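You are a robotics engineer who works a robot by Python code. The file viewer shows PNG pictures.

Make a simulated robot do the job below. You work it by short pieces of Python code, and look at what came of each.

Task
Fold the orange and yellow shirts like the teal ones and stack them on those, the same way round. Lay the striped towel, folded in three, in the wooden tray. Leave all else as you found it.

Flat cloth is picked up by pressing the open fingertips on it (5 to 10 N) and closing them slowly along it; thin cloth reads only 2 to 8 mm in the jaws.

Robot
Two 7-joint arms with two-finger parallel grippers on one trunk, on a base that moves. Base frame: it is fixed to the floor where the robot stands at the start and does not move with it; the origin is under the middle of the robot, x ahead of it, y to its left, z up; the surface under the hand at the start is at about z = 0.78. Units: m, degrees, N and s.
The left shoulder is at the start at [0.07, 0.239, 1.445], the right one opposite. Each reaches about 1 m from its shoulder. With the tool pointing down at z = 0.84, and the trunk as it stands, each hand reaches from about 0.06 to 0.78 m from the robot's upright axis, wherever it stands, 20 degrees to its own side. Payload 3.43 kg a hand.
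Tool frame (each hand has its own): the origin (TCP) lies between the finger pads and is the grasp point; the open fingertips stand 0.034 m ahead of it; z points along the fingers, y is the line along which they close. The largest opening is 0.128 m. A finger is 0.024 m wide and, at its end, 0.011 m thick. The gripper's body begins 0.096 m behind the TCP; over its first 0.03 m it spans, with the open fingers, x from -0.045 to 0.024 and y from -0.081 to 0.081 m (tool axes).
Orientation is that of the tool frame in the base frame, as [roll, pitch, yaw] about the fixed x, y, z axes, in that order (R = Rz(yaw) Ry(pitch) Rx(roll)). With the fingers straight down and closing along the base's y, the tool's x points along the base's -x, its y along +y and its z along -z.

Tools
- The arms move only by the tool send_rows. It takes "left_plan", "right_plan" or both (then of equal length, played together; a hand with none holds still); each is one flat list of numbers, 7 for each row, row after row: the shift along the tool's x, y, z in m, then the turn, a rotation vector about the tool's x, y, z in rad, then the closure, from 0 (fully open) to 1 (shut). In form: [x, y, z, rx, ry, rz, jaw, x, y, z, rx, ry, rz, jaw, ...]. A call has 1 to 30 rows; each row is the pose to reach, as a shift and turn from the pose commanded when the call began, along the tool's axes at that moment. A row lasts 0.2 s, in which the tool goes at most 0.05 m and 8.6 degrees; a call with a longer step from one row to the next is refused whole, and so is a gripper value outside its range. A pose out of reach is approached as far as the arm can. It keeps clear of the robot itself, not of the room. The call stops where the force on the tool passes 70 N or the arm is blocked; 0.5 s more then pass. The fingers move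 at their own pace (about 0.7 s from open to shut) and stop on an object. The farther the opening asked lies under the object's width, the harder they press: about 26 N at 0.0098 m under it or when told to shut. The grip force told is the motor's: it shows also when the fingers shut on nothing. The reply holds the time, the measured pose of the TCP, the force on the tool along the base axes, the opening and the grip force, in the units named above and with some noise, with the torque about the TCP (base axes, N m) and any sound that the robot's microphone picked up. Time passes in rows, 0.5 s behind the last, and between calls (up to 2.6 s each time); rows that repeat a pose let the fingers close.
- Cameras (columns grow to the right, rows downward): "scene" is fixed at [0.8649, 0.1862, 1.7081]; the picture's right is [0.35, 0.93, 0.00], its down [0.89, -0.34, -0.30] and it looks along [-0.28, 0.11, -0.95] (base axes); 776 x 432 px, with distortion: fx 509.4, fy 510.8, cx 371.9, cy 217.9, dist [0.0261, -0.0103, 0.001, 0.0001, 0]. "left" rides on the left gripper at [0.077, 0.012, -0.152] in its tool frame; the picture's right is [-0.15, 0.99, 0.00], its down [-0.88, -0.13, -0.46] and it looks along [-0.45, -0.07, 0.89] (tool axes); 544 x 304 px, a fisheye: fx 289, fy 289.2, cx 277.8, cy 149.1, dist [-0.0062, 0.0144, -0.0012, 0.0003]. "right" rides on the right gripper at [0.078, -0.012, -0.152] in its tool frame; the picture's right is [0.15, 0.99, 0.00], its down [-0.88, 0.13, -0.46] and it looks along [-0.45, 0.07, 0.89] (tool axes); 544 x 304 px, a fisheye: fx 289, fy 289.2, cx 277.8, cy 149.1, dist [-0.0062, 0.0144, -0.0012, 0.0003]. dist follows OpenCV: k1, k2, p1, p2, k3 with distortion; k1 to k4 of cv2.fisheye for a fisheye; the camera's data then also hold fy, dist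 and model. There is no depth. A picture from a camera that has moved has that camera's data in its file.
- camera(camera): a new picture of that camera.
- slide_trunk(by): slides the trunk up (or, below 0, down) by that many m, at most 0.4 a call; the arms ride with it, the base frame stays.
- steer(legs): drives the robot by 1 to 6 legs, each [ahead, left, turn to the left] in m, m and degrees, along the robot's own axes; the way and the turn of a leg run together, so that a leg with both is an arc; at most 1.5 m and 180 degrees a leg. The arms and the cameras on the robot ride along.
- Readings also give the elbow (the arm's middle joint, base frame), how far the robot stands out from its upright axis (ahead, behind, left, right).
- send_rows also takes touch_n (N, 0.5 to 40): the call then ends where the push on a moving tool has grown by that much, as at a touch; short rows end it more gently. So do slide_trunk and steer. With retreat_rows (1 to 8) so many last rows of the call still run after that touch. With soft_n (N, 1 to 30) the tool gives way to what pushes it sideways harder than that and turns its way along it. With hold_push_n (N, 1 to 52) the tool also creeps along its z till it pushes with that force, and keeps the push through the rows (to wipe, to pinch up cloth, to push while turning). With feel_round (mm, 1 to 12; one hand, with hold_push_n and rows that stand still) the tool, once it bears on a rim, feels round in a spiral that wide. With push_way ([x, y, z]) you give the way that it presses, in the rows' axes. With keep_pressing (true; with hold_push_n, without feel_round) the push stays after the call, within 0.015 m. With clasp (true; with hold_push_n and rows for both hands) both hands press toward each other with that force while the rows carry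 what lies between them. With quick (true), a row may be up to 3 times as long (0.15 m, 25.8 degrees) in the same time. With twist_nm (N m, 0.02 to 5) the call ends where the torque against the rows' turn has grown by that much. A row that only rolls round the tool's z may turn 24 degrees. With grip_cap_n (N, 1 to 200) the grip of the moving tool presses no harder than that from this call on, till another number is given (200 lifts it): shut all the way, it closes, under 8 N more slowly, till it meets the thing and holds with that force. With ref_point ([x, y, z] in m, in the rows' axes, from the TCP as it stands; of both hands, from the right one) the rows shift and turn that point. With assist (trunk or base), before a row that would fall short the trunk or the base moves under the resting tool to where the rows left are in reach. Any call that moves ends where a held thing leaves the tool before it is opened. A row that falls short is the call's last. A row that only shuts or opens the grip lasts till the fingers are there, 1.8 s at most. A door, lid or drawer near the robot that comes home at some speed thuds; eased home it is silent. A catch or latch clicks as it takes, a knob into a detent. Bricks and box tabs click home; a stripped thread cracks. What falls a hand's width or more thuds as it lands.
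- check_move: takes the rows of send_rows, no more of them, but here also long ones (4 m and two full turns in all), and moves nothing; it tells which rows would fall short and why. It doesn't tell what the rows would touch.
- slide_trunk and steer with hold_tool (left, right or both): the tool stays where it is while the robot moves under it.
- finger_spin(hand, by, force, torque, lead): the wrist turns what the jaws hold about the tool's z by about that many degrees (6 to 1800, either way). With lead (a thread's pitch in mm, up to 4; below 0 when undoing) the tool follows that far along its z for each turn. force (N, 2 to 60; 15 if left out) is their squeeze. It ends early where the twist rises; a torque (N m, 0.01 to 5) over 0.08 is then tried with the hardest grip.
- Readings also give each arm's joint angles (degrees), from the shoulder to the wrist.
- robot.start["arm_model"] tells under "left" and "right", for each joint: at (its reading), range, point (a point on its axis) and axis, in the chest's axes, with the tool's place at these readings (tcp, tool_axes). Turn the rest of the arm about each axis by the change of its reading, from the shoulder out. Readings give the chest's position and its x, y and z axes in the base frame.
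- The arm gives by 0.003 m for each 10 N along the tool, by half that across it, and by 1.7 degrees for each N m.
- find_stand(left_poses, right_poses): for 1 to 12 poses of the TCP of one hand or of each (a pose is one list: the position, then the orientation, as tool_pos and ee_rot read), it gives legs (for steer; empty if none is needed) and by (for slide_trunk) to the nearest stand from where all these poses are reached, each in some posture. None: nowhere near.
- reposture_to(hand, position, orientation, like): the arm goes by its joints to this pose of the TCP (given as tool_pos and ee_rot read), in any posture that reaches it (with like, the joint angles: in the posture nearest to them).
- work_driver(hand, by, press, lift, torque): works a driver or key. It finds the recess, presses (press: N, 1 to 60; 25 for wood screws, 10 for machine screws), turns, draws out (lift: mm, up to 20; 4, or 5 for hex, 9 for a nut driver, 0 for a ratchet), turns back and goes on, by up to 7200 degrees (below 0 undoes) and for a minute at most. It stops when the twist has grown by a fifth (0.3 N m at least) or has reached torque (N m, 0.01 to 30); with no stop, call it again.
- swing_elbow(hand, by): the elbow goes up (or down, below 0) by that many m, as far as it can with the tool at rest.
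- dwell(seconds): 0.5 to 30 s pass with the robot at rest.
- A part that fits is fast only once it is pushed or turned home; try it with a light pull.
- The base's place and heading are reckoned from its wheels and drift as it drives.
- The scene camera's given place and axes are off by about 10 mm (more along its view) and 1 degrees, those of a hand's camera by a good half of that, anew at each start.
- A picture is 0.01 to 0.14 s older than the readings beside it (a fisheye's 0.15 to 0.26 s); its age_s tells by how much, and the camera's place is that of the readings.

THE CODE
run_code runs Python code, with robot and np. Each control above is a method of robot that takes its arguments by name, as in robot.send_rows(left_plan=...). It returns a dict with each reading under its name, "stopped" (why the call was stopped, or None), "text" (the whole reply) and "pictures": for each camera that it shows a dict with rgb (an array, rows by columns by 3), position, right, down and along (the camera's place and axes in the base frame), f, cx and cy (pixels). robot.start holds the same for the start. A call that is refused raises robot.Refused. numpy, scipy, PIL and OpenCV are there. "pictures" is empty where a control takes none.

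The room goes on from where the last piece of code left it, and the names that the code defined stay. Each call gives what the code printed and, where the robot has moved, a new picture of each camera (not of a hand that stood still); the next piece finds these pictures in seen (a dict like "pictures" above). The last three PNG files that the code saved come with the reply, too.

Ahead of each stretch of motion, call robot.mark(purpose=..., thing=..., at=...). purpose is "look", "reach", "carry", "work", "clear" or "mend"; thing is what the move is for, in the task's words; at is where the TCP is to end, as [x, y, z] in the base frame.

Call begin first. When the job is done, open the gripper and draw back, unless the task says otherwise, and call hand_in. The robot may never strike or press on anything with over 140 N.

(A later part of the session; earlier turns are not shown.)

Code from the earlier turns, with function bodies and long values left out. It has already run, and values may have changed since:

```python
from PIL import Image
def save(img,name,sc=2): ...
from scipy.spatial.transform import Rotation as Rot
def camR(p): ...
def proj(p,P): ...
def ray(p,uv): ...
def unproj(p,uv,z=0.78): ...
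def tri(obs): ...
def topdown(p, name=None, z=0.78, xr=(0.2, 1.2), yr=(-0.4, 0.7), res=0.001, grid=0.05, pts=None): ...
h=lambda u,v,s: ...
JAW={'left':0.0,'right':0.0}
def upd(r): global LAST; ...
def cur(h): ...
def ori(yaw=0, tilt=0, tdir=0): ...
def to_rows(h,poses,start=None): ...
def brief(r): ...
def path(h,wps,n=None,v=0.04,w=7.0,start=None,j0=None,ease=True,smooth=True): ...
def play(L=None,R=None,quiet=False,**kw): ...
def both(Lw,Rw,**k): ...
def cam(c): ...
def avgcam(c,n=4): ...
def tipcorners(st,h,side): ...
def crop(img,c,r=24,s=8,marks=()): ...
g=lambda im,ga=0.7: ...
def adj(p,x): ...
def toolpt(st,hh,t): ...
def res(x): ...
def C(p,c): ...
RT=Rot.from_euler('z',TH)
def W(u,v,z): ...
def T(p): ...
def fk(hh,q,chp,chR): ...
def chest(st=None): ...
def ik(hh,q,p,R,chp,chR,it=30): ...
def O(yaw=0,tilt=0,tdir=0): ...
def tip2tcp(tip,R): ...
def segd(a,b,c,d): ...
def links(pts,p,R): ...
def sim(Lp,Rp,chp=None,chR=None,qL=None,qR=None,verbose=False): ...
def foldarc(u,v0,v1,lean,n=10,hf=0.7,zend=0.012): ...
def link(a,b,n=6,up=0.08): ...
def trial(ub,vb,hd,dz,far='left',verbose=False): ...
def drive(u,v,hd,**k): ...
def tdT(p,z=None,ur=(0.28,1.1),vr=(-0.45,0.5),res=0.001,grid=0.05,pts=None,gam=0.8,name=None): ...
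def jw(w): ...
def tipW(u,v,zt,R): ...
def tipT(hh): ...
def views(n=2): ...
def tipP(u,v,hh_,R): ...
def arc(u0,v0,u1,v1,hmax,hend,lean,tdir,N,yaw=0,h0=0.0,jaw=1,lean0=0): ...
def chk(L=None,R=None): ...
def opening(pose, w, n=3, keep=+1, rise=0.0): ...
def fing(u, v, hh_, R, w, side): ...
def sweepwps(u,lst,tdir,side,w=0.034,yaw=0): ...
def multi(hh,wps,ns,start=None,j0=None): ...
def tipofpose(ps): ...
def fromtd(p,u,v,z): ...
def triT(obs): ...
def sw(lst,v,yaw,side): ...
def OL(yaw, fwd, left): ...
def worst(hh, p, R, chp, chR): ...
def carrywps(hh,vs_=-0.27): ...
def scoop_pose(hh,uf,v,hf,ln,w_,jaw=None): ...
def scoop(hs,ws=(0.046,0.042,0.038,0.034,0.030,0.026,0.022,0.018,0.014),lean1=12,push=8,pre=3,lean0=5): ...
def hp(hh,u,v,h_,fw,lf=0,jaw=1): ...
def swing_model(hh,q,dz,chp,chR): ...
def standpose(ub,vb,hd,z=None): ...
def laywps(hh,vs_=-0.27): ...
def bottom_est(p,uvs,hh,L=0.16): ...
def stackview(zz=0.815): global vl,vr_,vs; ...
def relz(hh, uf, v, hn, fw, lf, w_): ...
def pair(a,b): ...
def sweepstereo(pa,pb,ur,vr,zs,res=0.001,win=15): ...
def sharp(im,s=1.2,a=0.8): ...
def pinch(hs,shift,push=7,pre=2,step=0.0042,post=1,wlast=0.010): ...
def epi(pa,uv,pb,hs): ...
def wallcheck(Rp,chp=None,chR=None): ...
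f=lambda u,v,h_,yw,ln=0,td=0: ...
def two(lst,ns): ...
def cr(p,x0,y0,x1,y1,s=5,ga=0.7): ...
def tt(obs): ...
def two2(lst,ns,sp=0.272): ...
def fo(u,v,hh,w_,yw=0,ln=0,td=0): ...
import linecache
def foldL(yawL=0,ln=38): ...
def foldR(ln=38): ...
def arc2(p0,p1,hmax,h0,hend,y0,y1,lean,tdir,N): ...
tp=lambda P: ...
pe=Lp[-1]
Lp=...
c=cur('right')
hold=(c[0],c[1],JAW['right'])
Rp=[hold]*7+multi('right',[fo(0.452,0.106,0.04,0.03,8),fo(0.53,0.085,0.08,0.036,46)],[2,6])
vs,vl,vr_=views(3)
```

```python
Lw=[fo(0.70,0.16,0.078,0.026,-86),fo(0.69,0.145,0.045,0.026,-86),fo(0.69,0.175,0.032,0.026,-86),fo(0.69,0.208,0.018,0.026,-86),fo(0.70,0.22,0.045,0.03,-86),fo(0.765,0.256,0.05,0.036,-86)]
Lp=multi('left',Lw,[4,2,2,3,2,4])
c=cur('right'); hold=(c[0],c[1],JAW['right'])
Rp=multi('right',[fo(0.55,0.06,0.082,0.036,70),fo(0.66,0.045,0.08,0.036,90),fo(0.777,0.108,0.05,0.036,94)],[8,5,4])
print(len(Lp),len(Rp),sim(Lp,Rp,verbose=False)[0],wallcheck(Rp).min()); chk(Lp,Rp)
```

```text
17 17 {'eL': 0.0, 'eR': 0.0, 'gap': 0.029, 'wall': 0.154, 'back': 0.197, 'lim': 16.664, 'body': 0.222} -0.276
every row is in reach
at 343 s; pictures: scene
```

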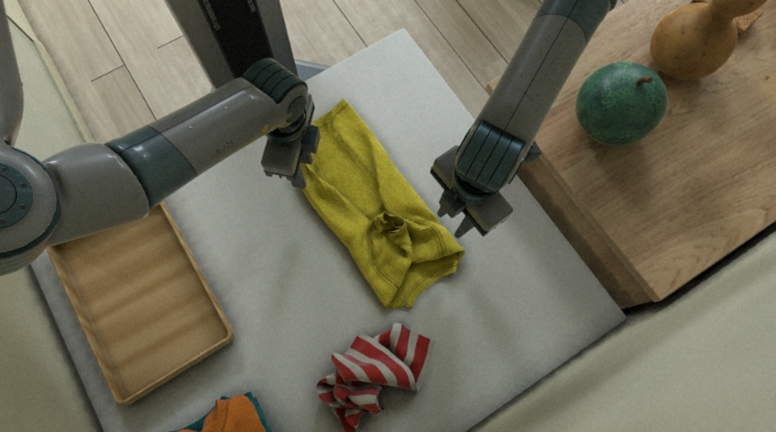

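```python
robot.mark(purpose='work',thing='yellow shirt right sleeve',at=list(map(float,Lw[3][0])))
r=play(Lp[:13],Rp[:13],quiet=True)
robot.mark(purpose='reach',thing='yellow shirt shoulders',at=list(map(float,Lp[-1][0])))
r=play(Lp[13:],Rp[13:])
vs,vl,vr_=views(3)
tdT(vs,ur=(0.35,0.88),vr=(-0.1,0.45),res=0.0006,name='t.png')
a=tdT(vl,ur=(0.64,0.86),vr=(0.12,0.32),res=0.0003,grid=0.02,z=0.786,gam=0.6)
b=tdT(vr_,ur=(0.64,0.86),vr=(0.04,0.24),res=0.0003,grid=0.02,z=0.786)
Image.fromarray(np.hstack([a,b])).save('a.png')
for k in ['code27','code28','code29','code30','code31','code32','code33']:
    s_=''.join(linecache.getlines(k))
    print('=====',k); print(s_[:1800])
```

```text
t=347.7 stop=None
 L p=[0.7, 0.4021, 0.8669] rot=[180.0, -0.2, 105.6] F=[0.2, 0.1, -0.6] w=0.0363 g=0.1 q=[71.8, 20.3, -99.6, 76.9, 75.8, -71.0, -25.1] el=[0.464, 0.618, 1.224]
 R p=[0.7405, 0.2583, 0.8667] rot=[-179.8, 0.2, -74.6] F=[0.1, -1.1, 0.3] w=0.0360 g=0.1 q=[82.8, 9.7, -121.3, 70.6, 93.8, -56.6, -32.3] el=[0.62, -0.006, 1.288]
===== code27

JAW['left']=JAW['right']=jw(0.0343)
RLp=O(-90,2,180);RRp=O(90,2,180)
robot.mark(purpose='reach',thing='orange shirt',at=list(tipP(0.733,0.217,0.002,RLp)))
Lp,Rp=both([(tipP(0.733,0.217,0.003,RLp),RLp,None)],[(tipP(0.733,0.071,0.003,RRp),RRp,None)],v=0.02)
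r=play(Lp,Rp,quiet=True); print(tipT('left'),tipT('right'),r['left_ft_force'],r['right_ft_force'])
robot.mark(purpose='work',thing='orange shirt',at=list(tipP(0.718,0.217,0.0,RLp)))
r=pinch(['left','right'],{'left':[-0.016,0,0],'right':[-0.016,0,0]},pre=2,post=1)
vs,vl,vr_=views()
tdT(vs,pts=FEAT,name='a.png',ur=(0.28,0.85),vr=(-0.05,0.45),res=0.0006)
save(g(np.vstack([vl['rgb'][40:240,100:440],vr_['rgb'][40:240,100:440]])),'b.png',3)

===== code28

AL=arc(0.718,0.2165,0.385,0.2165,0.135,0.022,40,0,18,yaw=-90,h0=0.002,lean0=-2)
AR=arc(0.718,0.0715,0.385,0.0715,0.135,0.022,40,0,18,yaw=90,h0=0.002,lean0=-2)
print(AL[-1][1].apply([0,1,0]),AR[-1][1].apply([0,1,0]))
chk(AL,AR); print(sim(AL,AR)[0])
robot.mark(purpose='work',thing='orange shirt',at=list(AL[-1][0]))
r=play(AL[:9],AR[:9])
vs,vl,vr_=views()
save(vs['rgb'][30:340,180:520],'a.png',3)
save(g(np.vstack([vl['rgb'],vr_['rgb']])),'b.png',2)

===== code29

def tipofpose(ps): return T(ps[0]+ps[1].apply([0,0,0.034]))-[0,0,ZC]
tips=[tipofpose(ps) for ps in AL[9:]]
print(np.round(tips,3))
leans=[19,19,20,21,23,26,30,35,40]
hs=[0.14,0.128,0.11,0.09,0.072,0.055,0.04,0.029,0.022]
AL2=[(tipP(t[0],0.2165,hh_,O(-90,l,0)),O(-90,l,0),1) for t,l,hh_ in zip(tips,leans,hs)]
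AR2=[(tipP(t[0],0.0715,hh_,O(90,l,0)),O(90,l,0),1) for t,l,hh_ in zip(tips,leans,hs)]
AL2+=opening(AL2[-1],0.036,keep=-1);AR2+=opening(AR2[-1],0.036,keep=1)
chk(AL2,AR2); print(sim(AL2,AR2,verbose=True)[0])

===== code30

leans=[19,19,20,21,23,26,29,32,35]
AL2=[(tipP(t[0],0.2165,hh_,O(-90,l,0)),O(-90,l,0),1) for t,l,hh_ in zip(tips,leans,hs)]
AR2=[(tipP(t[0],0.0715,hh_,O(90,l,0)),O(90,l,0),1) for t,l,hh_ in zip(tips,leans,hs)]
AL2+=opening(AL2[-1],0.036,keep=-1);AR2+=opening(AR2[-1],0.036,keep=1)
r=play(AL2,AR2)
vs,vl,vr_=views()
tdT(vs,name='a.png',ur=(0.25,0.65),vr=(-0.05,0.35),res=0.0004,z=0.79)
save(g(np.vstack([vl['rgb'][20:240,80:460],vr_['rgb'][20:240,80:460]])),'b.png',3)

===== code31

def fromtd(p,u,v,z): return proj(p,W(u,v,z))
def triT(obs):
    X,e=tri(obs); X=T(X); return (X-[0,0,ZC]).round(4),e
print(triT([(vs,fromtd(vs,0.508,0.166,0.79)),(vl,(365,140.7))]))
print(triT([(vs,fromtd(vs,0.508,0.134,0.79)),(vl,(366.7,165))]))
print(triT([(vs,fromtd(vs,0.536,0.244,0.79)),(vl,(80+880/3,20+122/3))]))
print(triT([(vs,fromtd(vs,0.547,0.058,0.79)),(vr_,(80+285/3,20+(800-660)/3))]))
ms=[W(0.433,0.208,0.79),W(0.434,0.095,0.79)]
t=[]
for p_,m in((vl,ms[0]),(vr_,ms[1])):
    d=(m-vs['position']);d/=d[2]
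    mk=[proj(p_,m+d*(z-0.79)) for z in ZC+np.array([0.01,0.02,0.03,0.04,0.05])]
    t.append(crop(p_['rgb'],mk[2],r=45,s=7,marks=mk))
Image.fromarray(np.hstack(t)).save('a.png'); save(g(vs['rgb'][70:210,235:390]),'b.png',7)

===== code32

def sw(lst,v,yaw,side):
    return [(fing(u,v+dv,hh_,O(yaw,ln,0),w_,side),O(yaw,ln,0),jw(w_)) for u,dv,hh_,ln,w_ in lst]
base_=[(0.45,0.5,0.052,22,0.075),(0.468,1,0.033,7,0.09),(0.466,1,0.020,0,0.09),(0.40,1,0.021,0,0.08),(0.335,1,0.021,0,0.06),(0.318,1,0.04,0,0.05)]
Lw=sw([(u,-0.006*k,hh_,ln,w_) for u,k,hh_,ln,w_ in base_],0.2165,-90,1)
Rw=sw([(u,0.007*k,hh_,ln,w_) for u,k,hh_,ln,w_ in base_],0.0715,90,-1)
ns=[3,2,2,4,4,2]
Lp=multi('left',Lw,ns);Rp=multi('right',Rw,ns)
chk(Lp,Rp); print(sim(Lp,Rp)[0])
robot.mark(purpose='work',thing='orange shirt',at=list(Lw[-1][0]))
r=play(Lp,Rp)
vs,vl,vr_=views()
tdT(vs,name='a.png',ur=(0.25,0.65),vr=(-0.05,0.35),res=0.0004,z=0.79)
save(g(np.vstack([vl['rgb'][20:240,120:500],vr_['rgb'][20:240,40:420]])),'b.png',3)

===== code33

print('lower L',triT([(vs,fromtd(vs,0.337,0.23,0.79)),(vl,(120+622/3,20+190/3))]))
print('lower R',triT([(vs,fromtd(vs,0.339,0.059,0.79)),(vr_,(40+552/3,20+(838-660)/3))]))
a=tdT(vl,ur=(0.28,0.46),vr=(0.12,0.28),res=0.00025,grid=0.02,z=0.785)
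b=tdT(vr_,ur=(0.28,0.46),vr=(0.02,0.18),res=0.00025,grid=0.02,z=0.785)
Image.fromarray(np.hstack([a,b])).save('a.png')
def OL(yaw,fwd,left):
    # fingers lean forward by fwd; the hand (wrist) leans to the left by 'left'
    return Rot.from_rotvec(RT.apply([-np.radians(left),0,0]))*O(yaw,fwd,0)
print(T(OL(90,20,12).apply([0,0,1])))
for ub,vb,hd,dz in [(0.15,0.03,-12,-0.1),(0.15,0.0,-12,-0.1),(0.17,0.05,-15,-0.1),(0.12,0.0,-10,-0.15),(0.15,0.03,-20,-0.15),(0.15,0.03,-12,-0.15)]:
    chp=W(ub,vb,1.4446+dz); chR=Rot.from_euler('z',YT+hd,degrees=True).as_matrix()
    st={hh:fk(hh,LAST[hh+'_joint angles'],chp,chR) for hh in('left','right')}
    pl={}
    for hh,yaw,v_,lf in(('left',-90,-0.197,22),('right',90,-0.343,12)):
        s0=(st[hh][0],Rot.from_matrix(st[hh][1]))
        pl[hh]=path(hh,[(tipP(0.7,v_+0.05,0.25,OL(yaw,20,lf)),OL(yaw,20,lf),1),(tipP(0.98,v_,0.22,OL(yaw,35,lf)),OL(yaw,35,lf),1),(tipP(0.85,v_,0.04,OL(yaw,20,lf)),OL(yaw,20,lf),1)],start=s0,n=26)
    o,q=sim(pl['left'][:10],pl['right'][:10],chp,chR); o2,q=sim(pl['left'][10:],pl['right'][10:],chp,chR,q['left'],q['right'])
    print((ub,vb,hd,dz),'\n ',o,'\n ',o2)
at 348 s; pictures: scene, right, left, t.png, a.png
```

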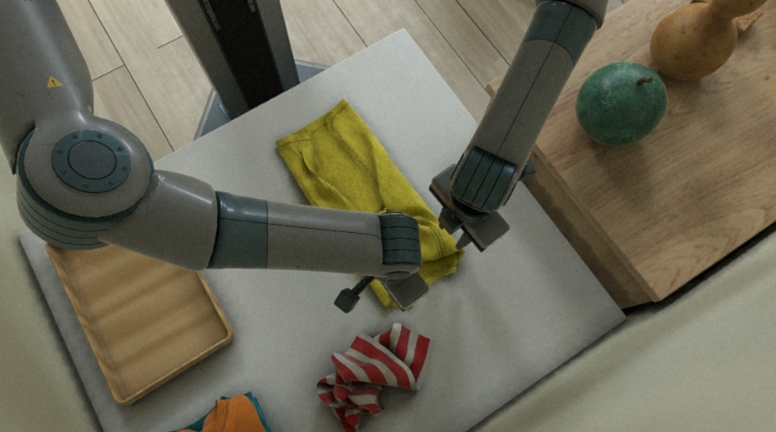

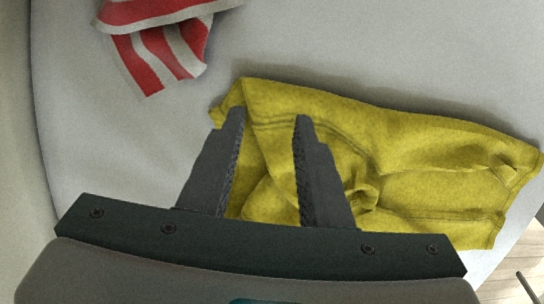

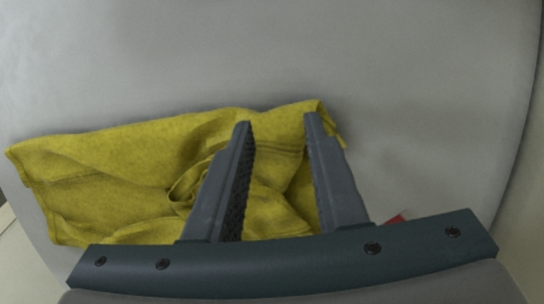

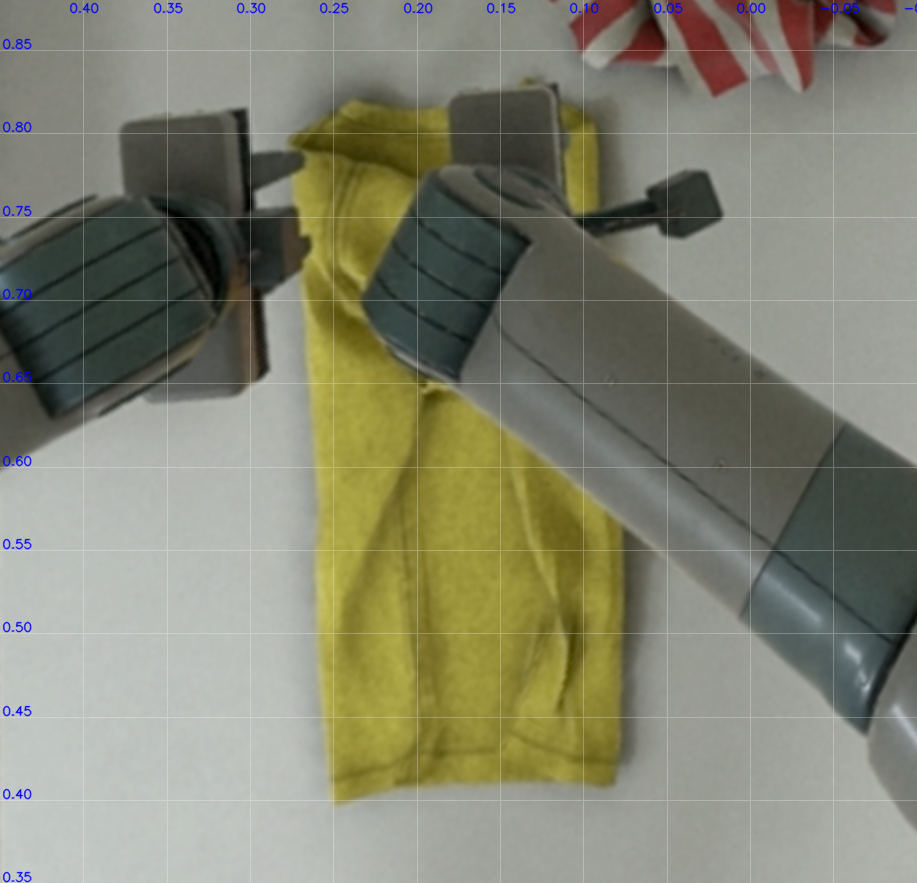

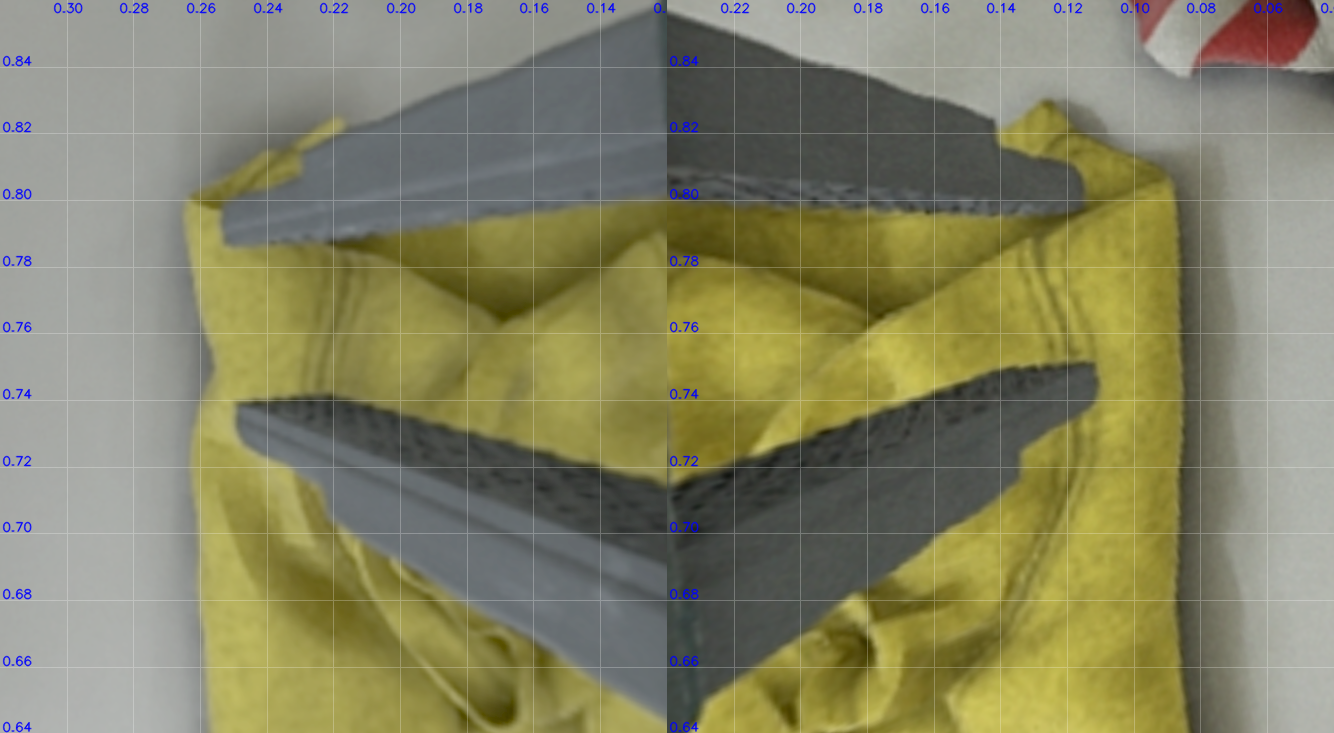

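```python
RLp=O(-88,2,182);RRp=O(92,2,182)
Lp=multi('left',[(tipP(0.768,0.251,0.022,RLp),RLp,jw(0.036)),(tipP(0.768,0.250,0.003,RLp),RLp,jw(0.036))],[2,3])
Rp=multi('right',[(tipP(0.777,0.106,0.022,RRp),RRp,jw(0.036)),(tipP(0.777,0.106,0.003,RRp),RRp,jw(0.036))],[2,3])
robot.mark(purpose='reach',thing='yellow shirt shoulders',at=list(map(float,Lp[-1][0])))
r=play(Lp,Rp)
r=pinch(['left','right'],{'left':[-0.016,-0.0005,0],'right':[-0.016,-0.0005,0]},push=7)
tl=tipT('left');tr=tipT('right')
def halfarc(t0,t1,yaw):
    A=arc(t0[0],t0[1],t1[0],t1[1],0.12,0.024,40,2,18,yaw=yaw,h0=0.002,lean0=-2)
    leans=[19,19,20,21,23,26,29,32,35]; hs=[0.126,0.116,0.101,0.085,0.069,0.054,0.041,0.031,0.025]
    return A[:9]+[(tipP(tp(p_)[0],tp(p_)[1],hh_,O(yaw,l,2)),O(yaw,l,2),1) for p_,l,hh_ in zip(A[9:],leans,hs)]
AL=halfarc(tl,(0.456,0.2395),-88);AR=halfarc(tr,(0.464,0.0955),92)
print([tp(a).round(3) for a in AL])
chk(AL,AR); print(sim(AL,AR)[0],wallcheck(AR))
vs,vl,vr_=views(2)
save(g(np.vstack([vl['rgb'],vr_['rgb']]),0.6),'l.png',2)
```

```text
t=349.8 stop=None
 L p=[0.7049, 0.3962, 0.8198] rot=[-178.1, 0.2, 103.1] F=[0.4, 0.2, 2.7] w=0.0360 g=0.0 q=[68.2, 16.5, -100.6, 67.5, 77.6, -67.8, -32.9] el=[0.467, 0.59, 1.198]
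 R p=[0.743, 0.2563, 0.8203] rot=[177.9, -0.3, -76.7] F=[-0.5, 0.0, 1.2] w=0.0360 g=0.0 q=[76.9, 7.2, -120.1, 60.9, 95.2, -57.4, -36.7] el=[0.609, 0.012, 1.246]
t=352.5 stop=None
 L p=[0.6904, 0.3919, 0.819] rot=[-178.3, 0.2, 103.2] F=[2.7, 0.1, 6.6] w=0.0046 g=26.4 q=[67.9, 17.7, -100.9, 71.4, 75.9, -67.8, -29.8] el=[0.462, 0.598, 1.196]
 R p=[0.7282, 0.2532, 0.8182] rot=[178.2, -0.3, -76.9] F=[1.8, 1.3, 5.9] w=0.0043 g=25.9 q=[77.2, 8.3, -120.7, 65.1, 93.0, -56.4, -32.8] el=[0.61, 0.003, 1.248]
left tip [0.7528 0.2489 0.0025]
right tip [0.7626 0.1054 0.0017]
[array([0.749, 0.249, 0.015]), array([0.744, 0.249, 0.031]), array([0.735, 0.248, 0.049]), array([0.722, 0.248, 0.068]), array([0.705, 0.247, 0.087]), array([0.685, 0.247, 0.105]), array([0.66 , 0.246, 0.119]), array([0.633, 0.245, 0.129]), array([0.604, 0.244, 0.133]), array([0.576, 0.243, 0.126]), array([0.549, 0.242, 0.116]), array([0.524, 0.242, 0.101]), array([0.503, 0.241, 0.085]), array([0.487, 0.24 , 0.069]), array([0.474, 0.24 , 0.054]), array([0.465, 0.24 , 0.041]), array([0.459, 0.24 , 0.031]), array([0.456, 0.239, 0.025])]
every row is in reach
{'eL': 0.0, 'eR': 0.0, 'gap': 0.044, 'wall': 0.193, 'back': 0.212, 'lim': 7.268, 'body': 0.028} [-0.15  -0.165 -0.18  -0.195 -0.21  -0.223 -0.232 -0.238 -0.24  -0.24
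 -0.239 -0.237 -0.237 -0.237 -0.239 -0.241 -0.243 -0.245]
at 353 s; pictures: scene, right, left, l.png
```

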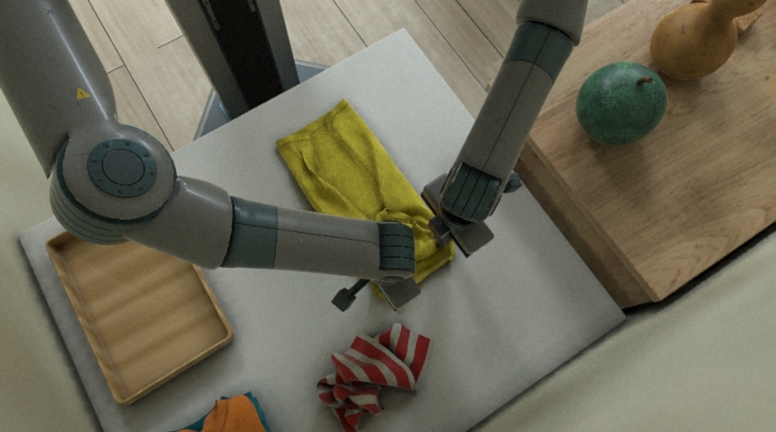

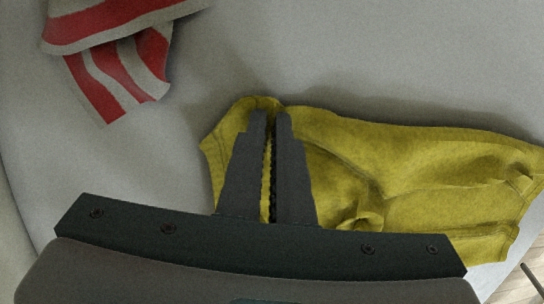

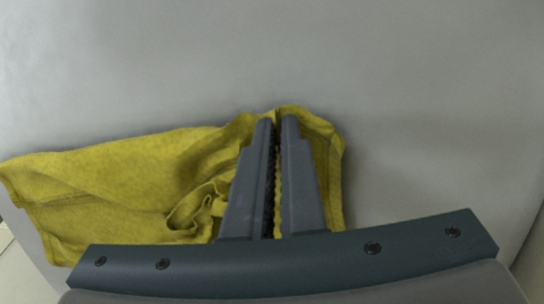

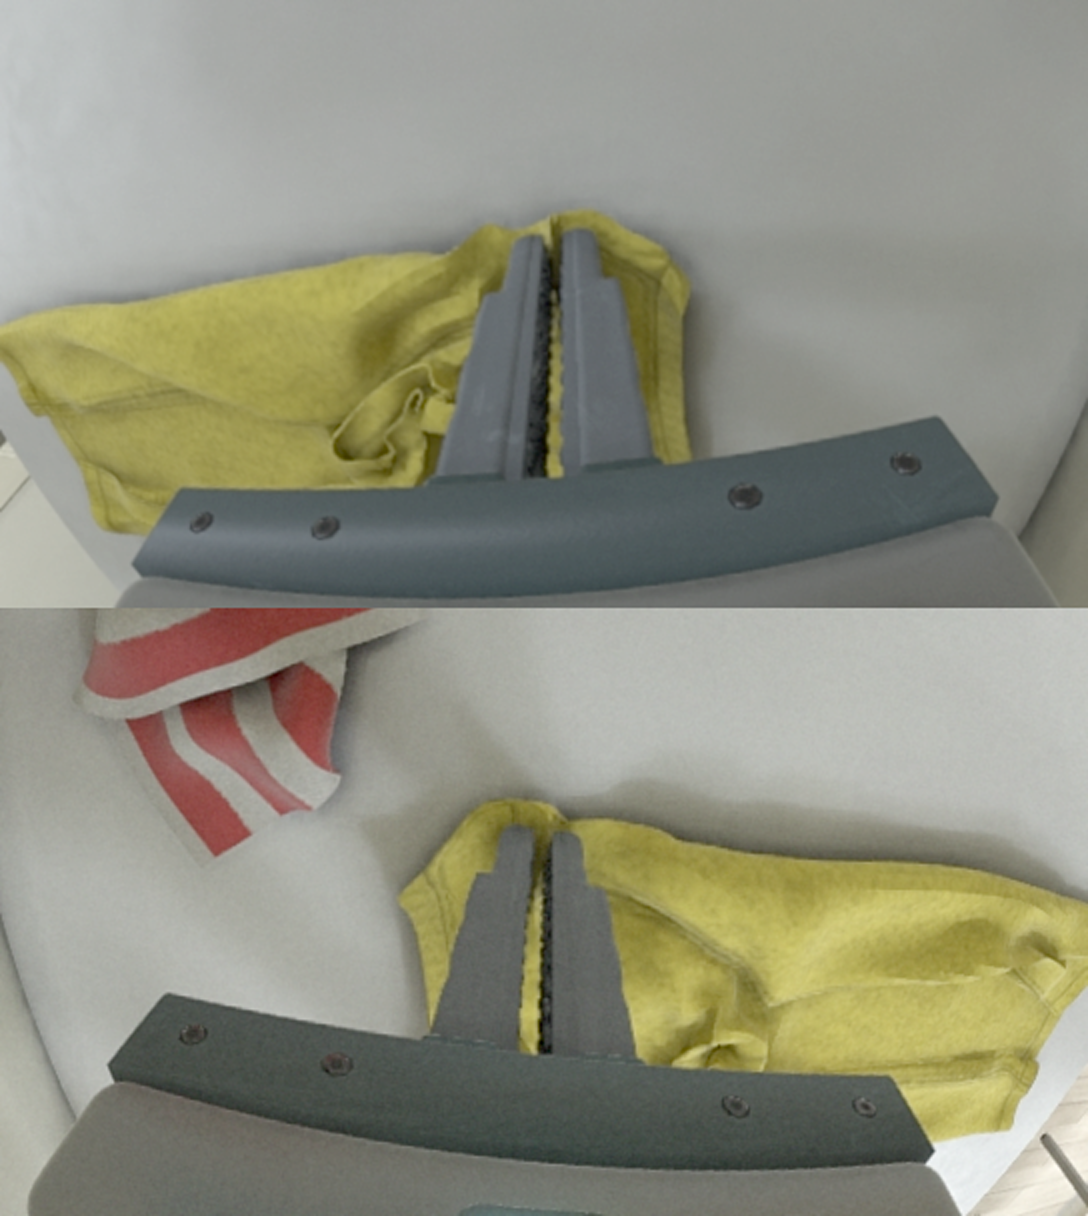

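```python
robot.mark(purpose='work',thing='yellow shirt half fold',at=list(map(float,AL[-1][0])))
r=play(AL[:15],AR[:15])
vs,vl,vr_=views(3)
tdT(vs,ur=(0.33,0.78),vr=(-0.05,0.4),res=0.0005,name='t.png',z=0.79)
save(g(np.vstack([vl['rgb'],vr_['rgb']]),0.6),'l.png',2)
```

```text
t=356.1 stop=None
 L p=[0.4028, 0.3257, 0.8656] rot=[154.6, -0.1, 103.3] F=[0.2, 0.8, -0.3] w=0.0040 g=26.0 q=[57.5, 21.4, -119.5, 135.0, 18.8, -101.4, 34.1] el=[0.409, 0.618, 1.126]
 R p=[0.4383, 0.1833, 0.8657] rot=[-154.3, 0.0, -76.7] F=[1.3, 0.3, 2.1] w=0.0040 g=26.2 q=[67.9, 13.1, -130.2, 133.5, 23.1, -94.6, 43.8] el=[0.589, -0.041, 1.18]
at 356 s; pictures: scene, right, left, t.png, l.png
```

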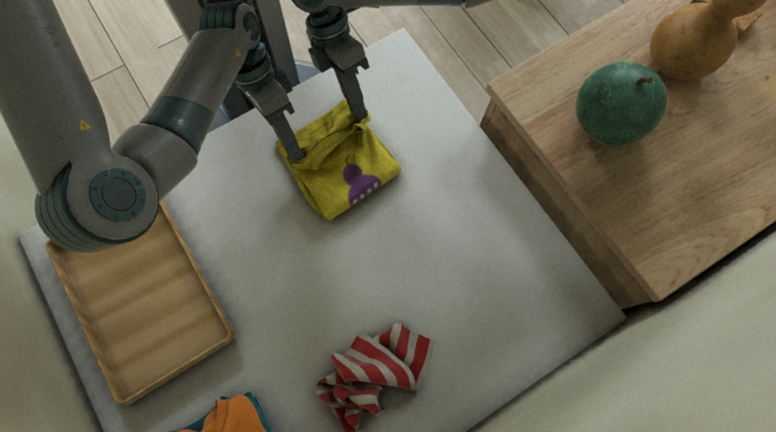

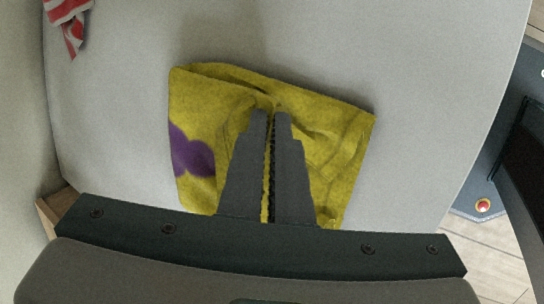

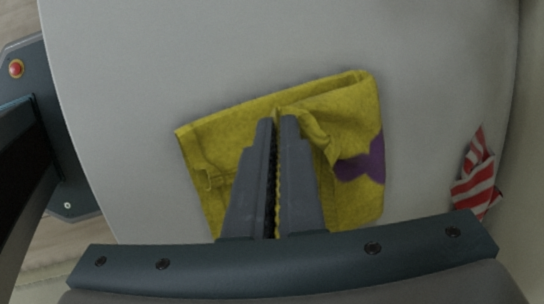

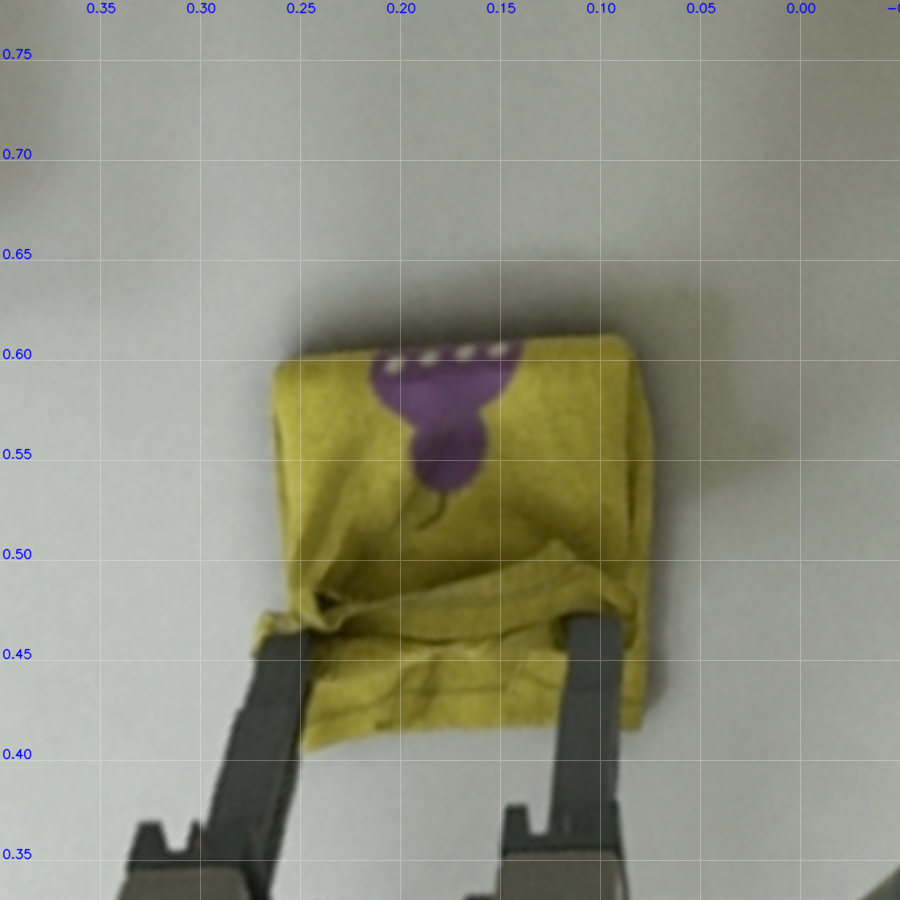

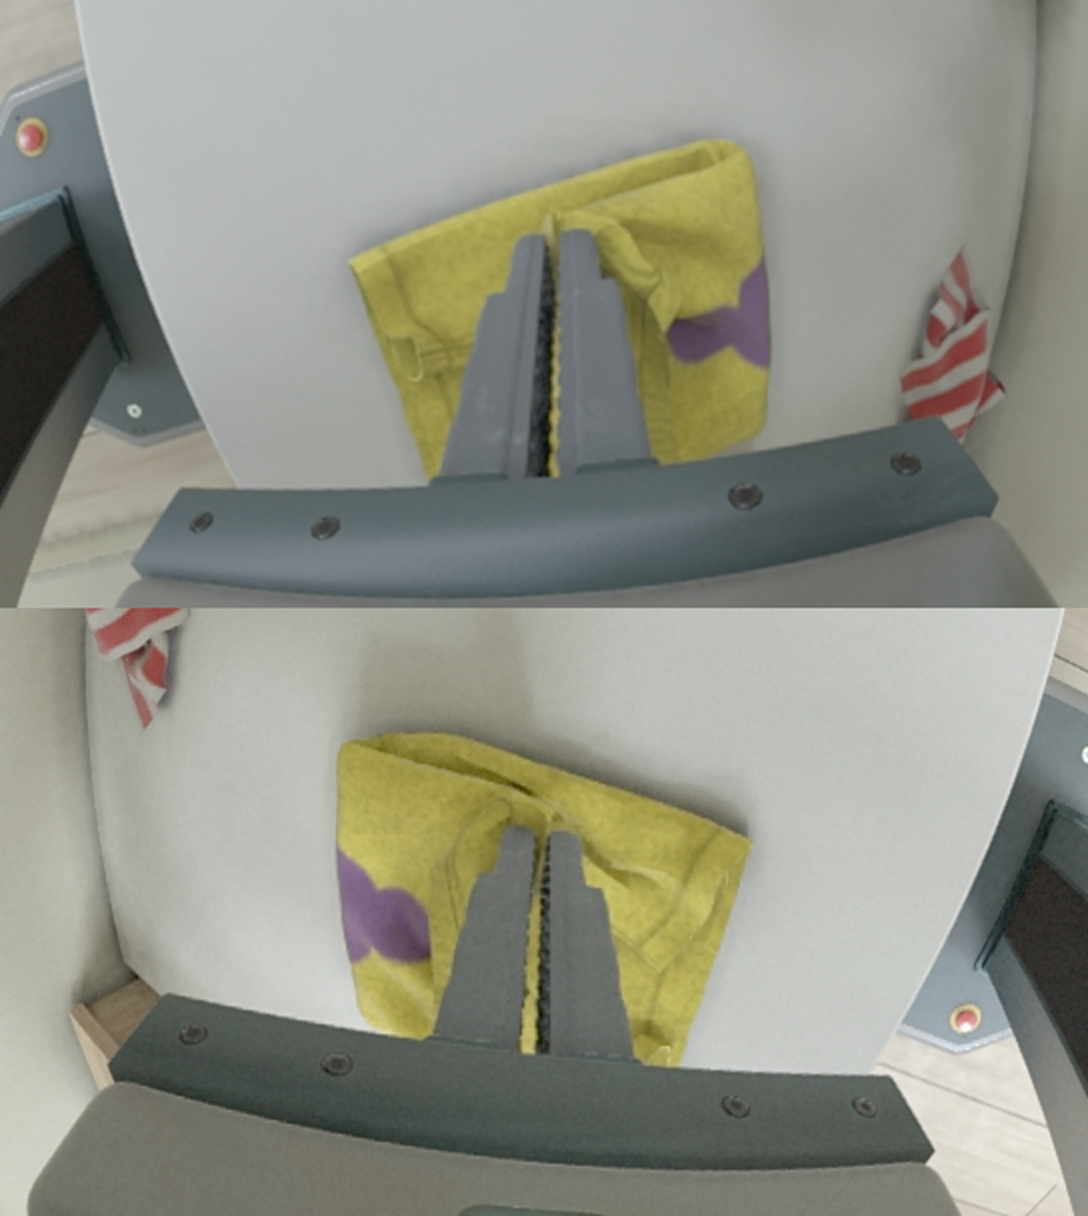

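```python
AL2=[f(0.468,0.2398,0.041,-88,29,2),f(0.465,0.2397,0.032,-88,32,2),f(0.464,0.2396,0.025,-88,35,2)]
AR2=[f(0.476,0.0958,0.041,92,29,2),f(0.473,0.0957,0.032,92,32,2),f(0.472,0.0956,0.025,92,35,2)]
AL2+=opening(AL2[-1],0.036,keep=-1);AR2+=opening(AR2[-1],0.036,keep=1)
def sw2(lst,u0,v0,yaw,side,ang=2):
    ca,sa=np.cos(np.radians(ang)),np.sin(np.radians(ang))
    return [(fing(u0+du*ca-dv*sa,v0+du*sa+dv*ca,hh_,O(yaw,ln,ang),w_,side),O(yaw,ln,ang),jw(w_)) for du,dv,hh_,ln,w_ in lst]
b1=[(0.06,0.5,0.056,22,0.075),(0.075,1,0.045,8,0.09)]
AL2+=multi('left',sw2([(du,-0.006*k,hh_,ln,w_) for du,k,hh_,ln,w_ in b1],0.464,0.2396,-88,1),[3,2],start=AL2[-1][:2],j0=AL2[-1][2])
AR2+=multi('right',sw2([(du,0.007*k,hh_,ln,w_) for du,k,hh_,ln,w_ in b1],0.472,0.0956,92,-1),[3,2],start=AR2[-1][:2],j0=AR2[-1][2])
print(sim(AL2,AR2)[0]); 
r=play(AL2,AR2)
vs,vl,vr_=views(3)
tdT(vs,ur=(0.33,0.68),vr=(0,0.35),res=0.0004,name='t.png',z=0.80)
a=tdT(vl,ur=(0.38,0.64),vr=(0.1,0.3),res=0.0003,grid=0.02,z=0.805,gam=0.6)
b=tdT(vr_,ur=(0.38,0.64),vr=(0.04,0.24),res=0.0003,grid=0.02,z=0.805)
Image.fromarray(np.hstack([a,b])).save('a.png')
```

```text
{'eL': 0.0, 'eR': 0.0, 'gap': 0.031, 'wall': 0.193, 'back': 0.414, 'lim': 8.501, 'body': 0.036}
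t=362.3 stop=None
 L p=[0.4341, 0.3257, 0.8548] rot=[171.6, 0.0, 103.3] F=[0.2, 0.5, -0.2] w=0.0904 g=0.1 q=[63.5, 25.0, -112.2, 126.3, 42.2, -83.3, 23.0] el=[0.421, 0.645, 1.169]
 R p=[0.4683, 0.1992, 0.8543] rot=[-171.8, 0.1, -76.4] F=[-0.5, -0.2, 0.9] w=0.0898 g=0.1 q=[72.2, 18.3, -121.4, 123.6, 45.6, -74.8, 26.4] el=[0.602, -0.074, 1.216]
at 362 s; pictures: scene, right, left, t.png, a.png
```

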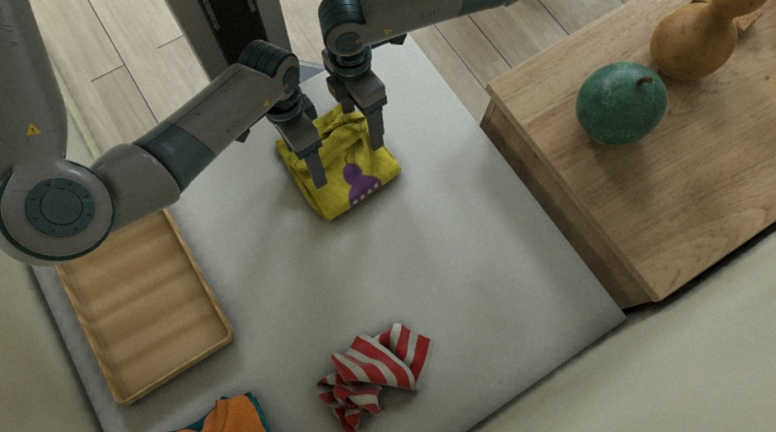

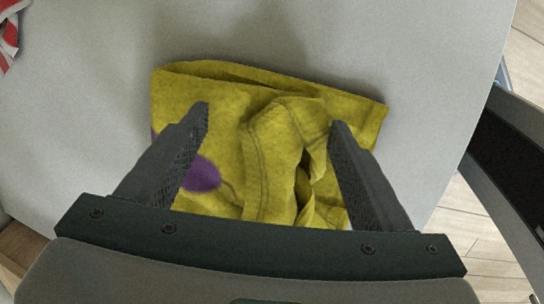

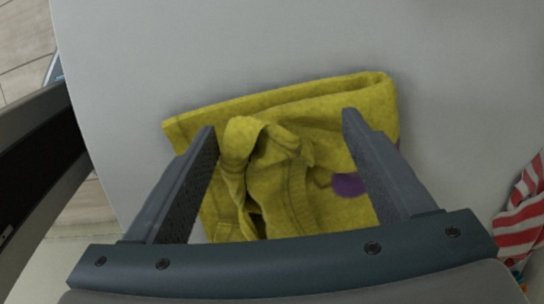

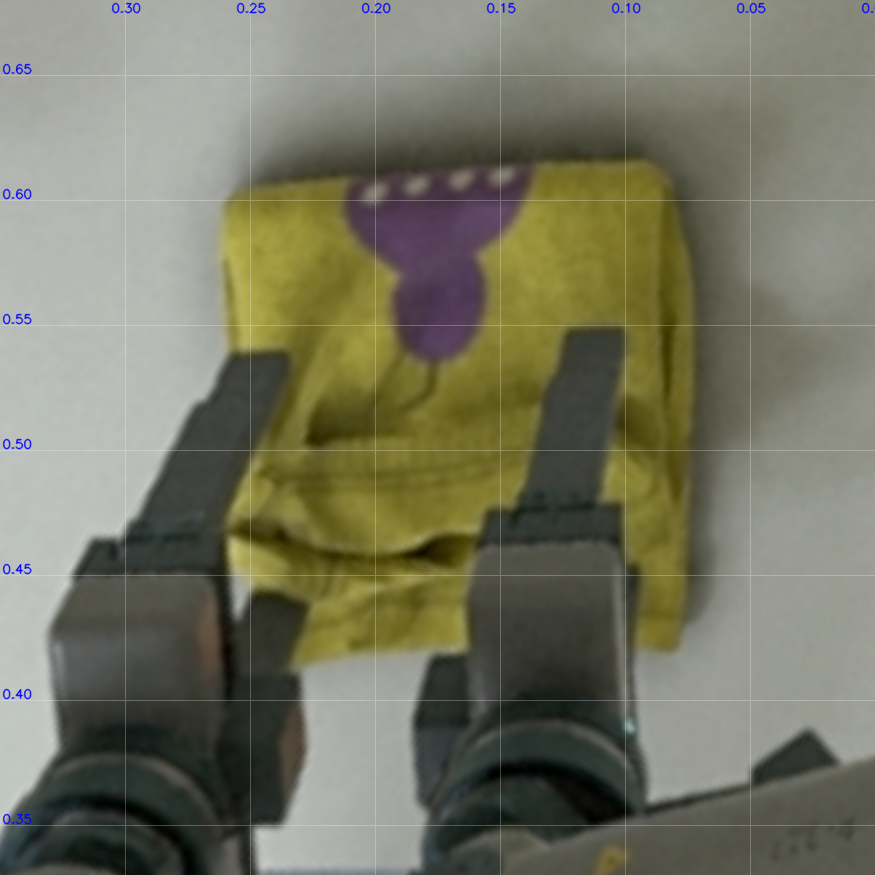

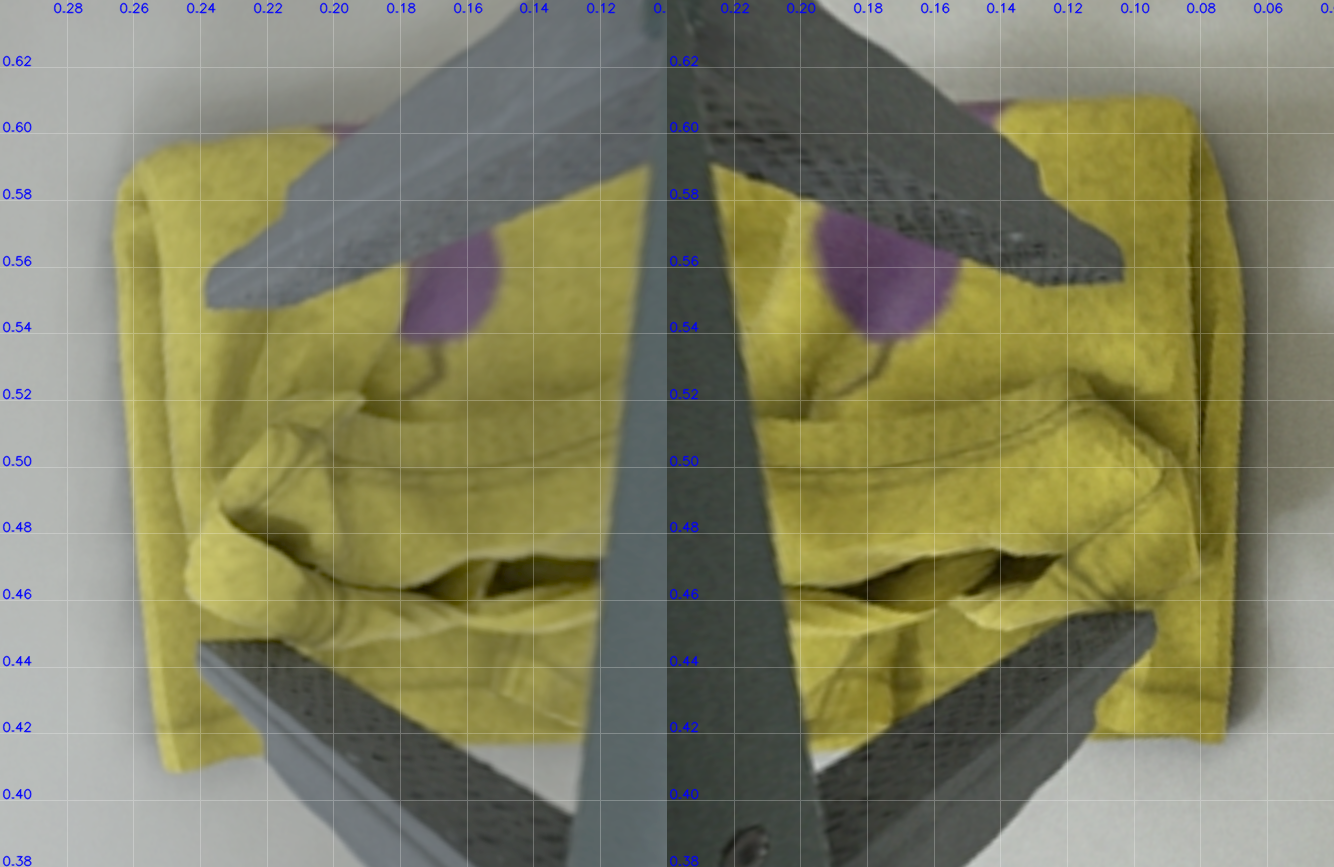

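```python
def sw3(lst,u0,v0,yaw,side,out,ang=2):
    ca,sa=np.cos(np.radians(ang)),np.sin(np.radians(ang)); res=[]
    for du,dv,hh_,ln,w_,k in lst:
        R=Rot.from_rotvec(RT.apply([-np.radians(out*k),0,0]))*O(yaw,ln,ang)
        res.append((fing(u0+du*ca-dv*sa,v0+du*sa+dv*ca,hh_,R,w_,side),R,jw(w_)))
    return res
b2=[(0.074,0.021,0,0.09,1),(0.045,0.020,0,0.088,1),(0.005,0.021,0,0.08,0.8),(-0.058,0.019,0,0.06,0.5),(-0.075,0.04,0,0.05,0.3)]
Lw=sw3([(du,-0.006-0.014*k,hh_,ln,w_,k) for du,hh_,ln,w_,k in b2],0.464,0.2396,-88,1,6)
Rw=sw3([(du,0.007+0.008*k,hh_,ln,w_,k) for du,hh_,ln,w_,k in b2],0.472,0.0956,92,-1,-5)
ns=[3,2,3,4,2]
Lp=multi('left',Lw,ns);Rp=multi('right',Rw,ns)
print([T(p_[0]).round(3) for p_ in Lw]); print(sim(Lp,Rp)[0],wallcheck(Rp).min()); chk(Lp,Rp)
```

```text
[array([0.494, 0.224, 0.837]), array([0.466, 0.223, 0.836]), array([0.43 , 0.224, 0.837]), array([0.377, 0.225, 0.836]), array([0.364, 0.227, 0.857])]
{'eL': 0.0, 'eR': 0.0, 'gap': 0.031, 'wall': 0.159, 'back': 0.426, 'lim': 8.295, 'body': 0.047} -0.251
every row is in reach
at 362 s; pictures: scene
```

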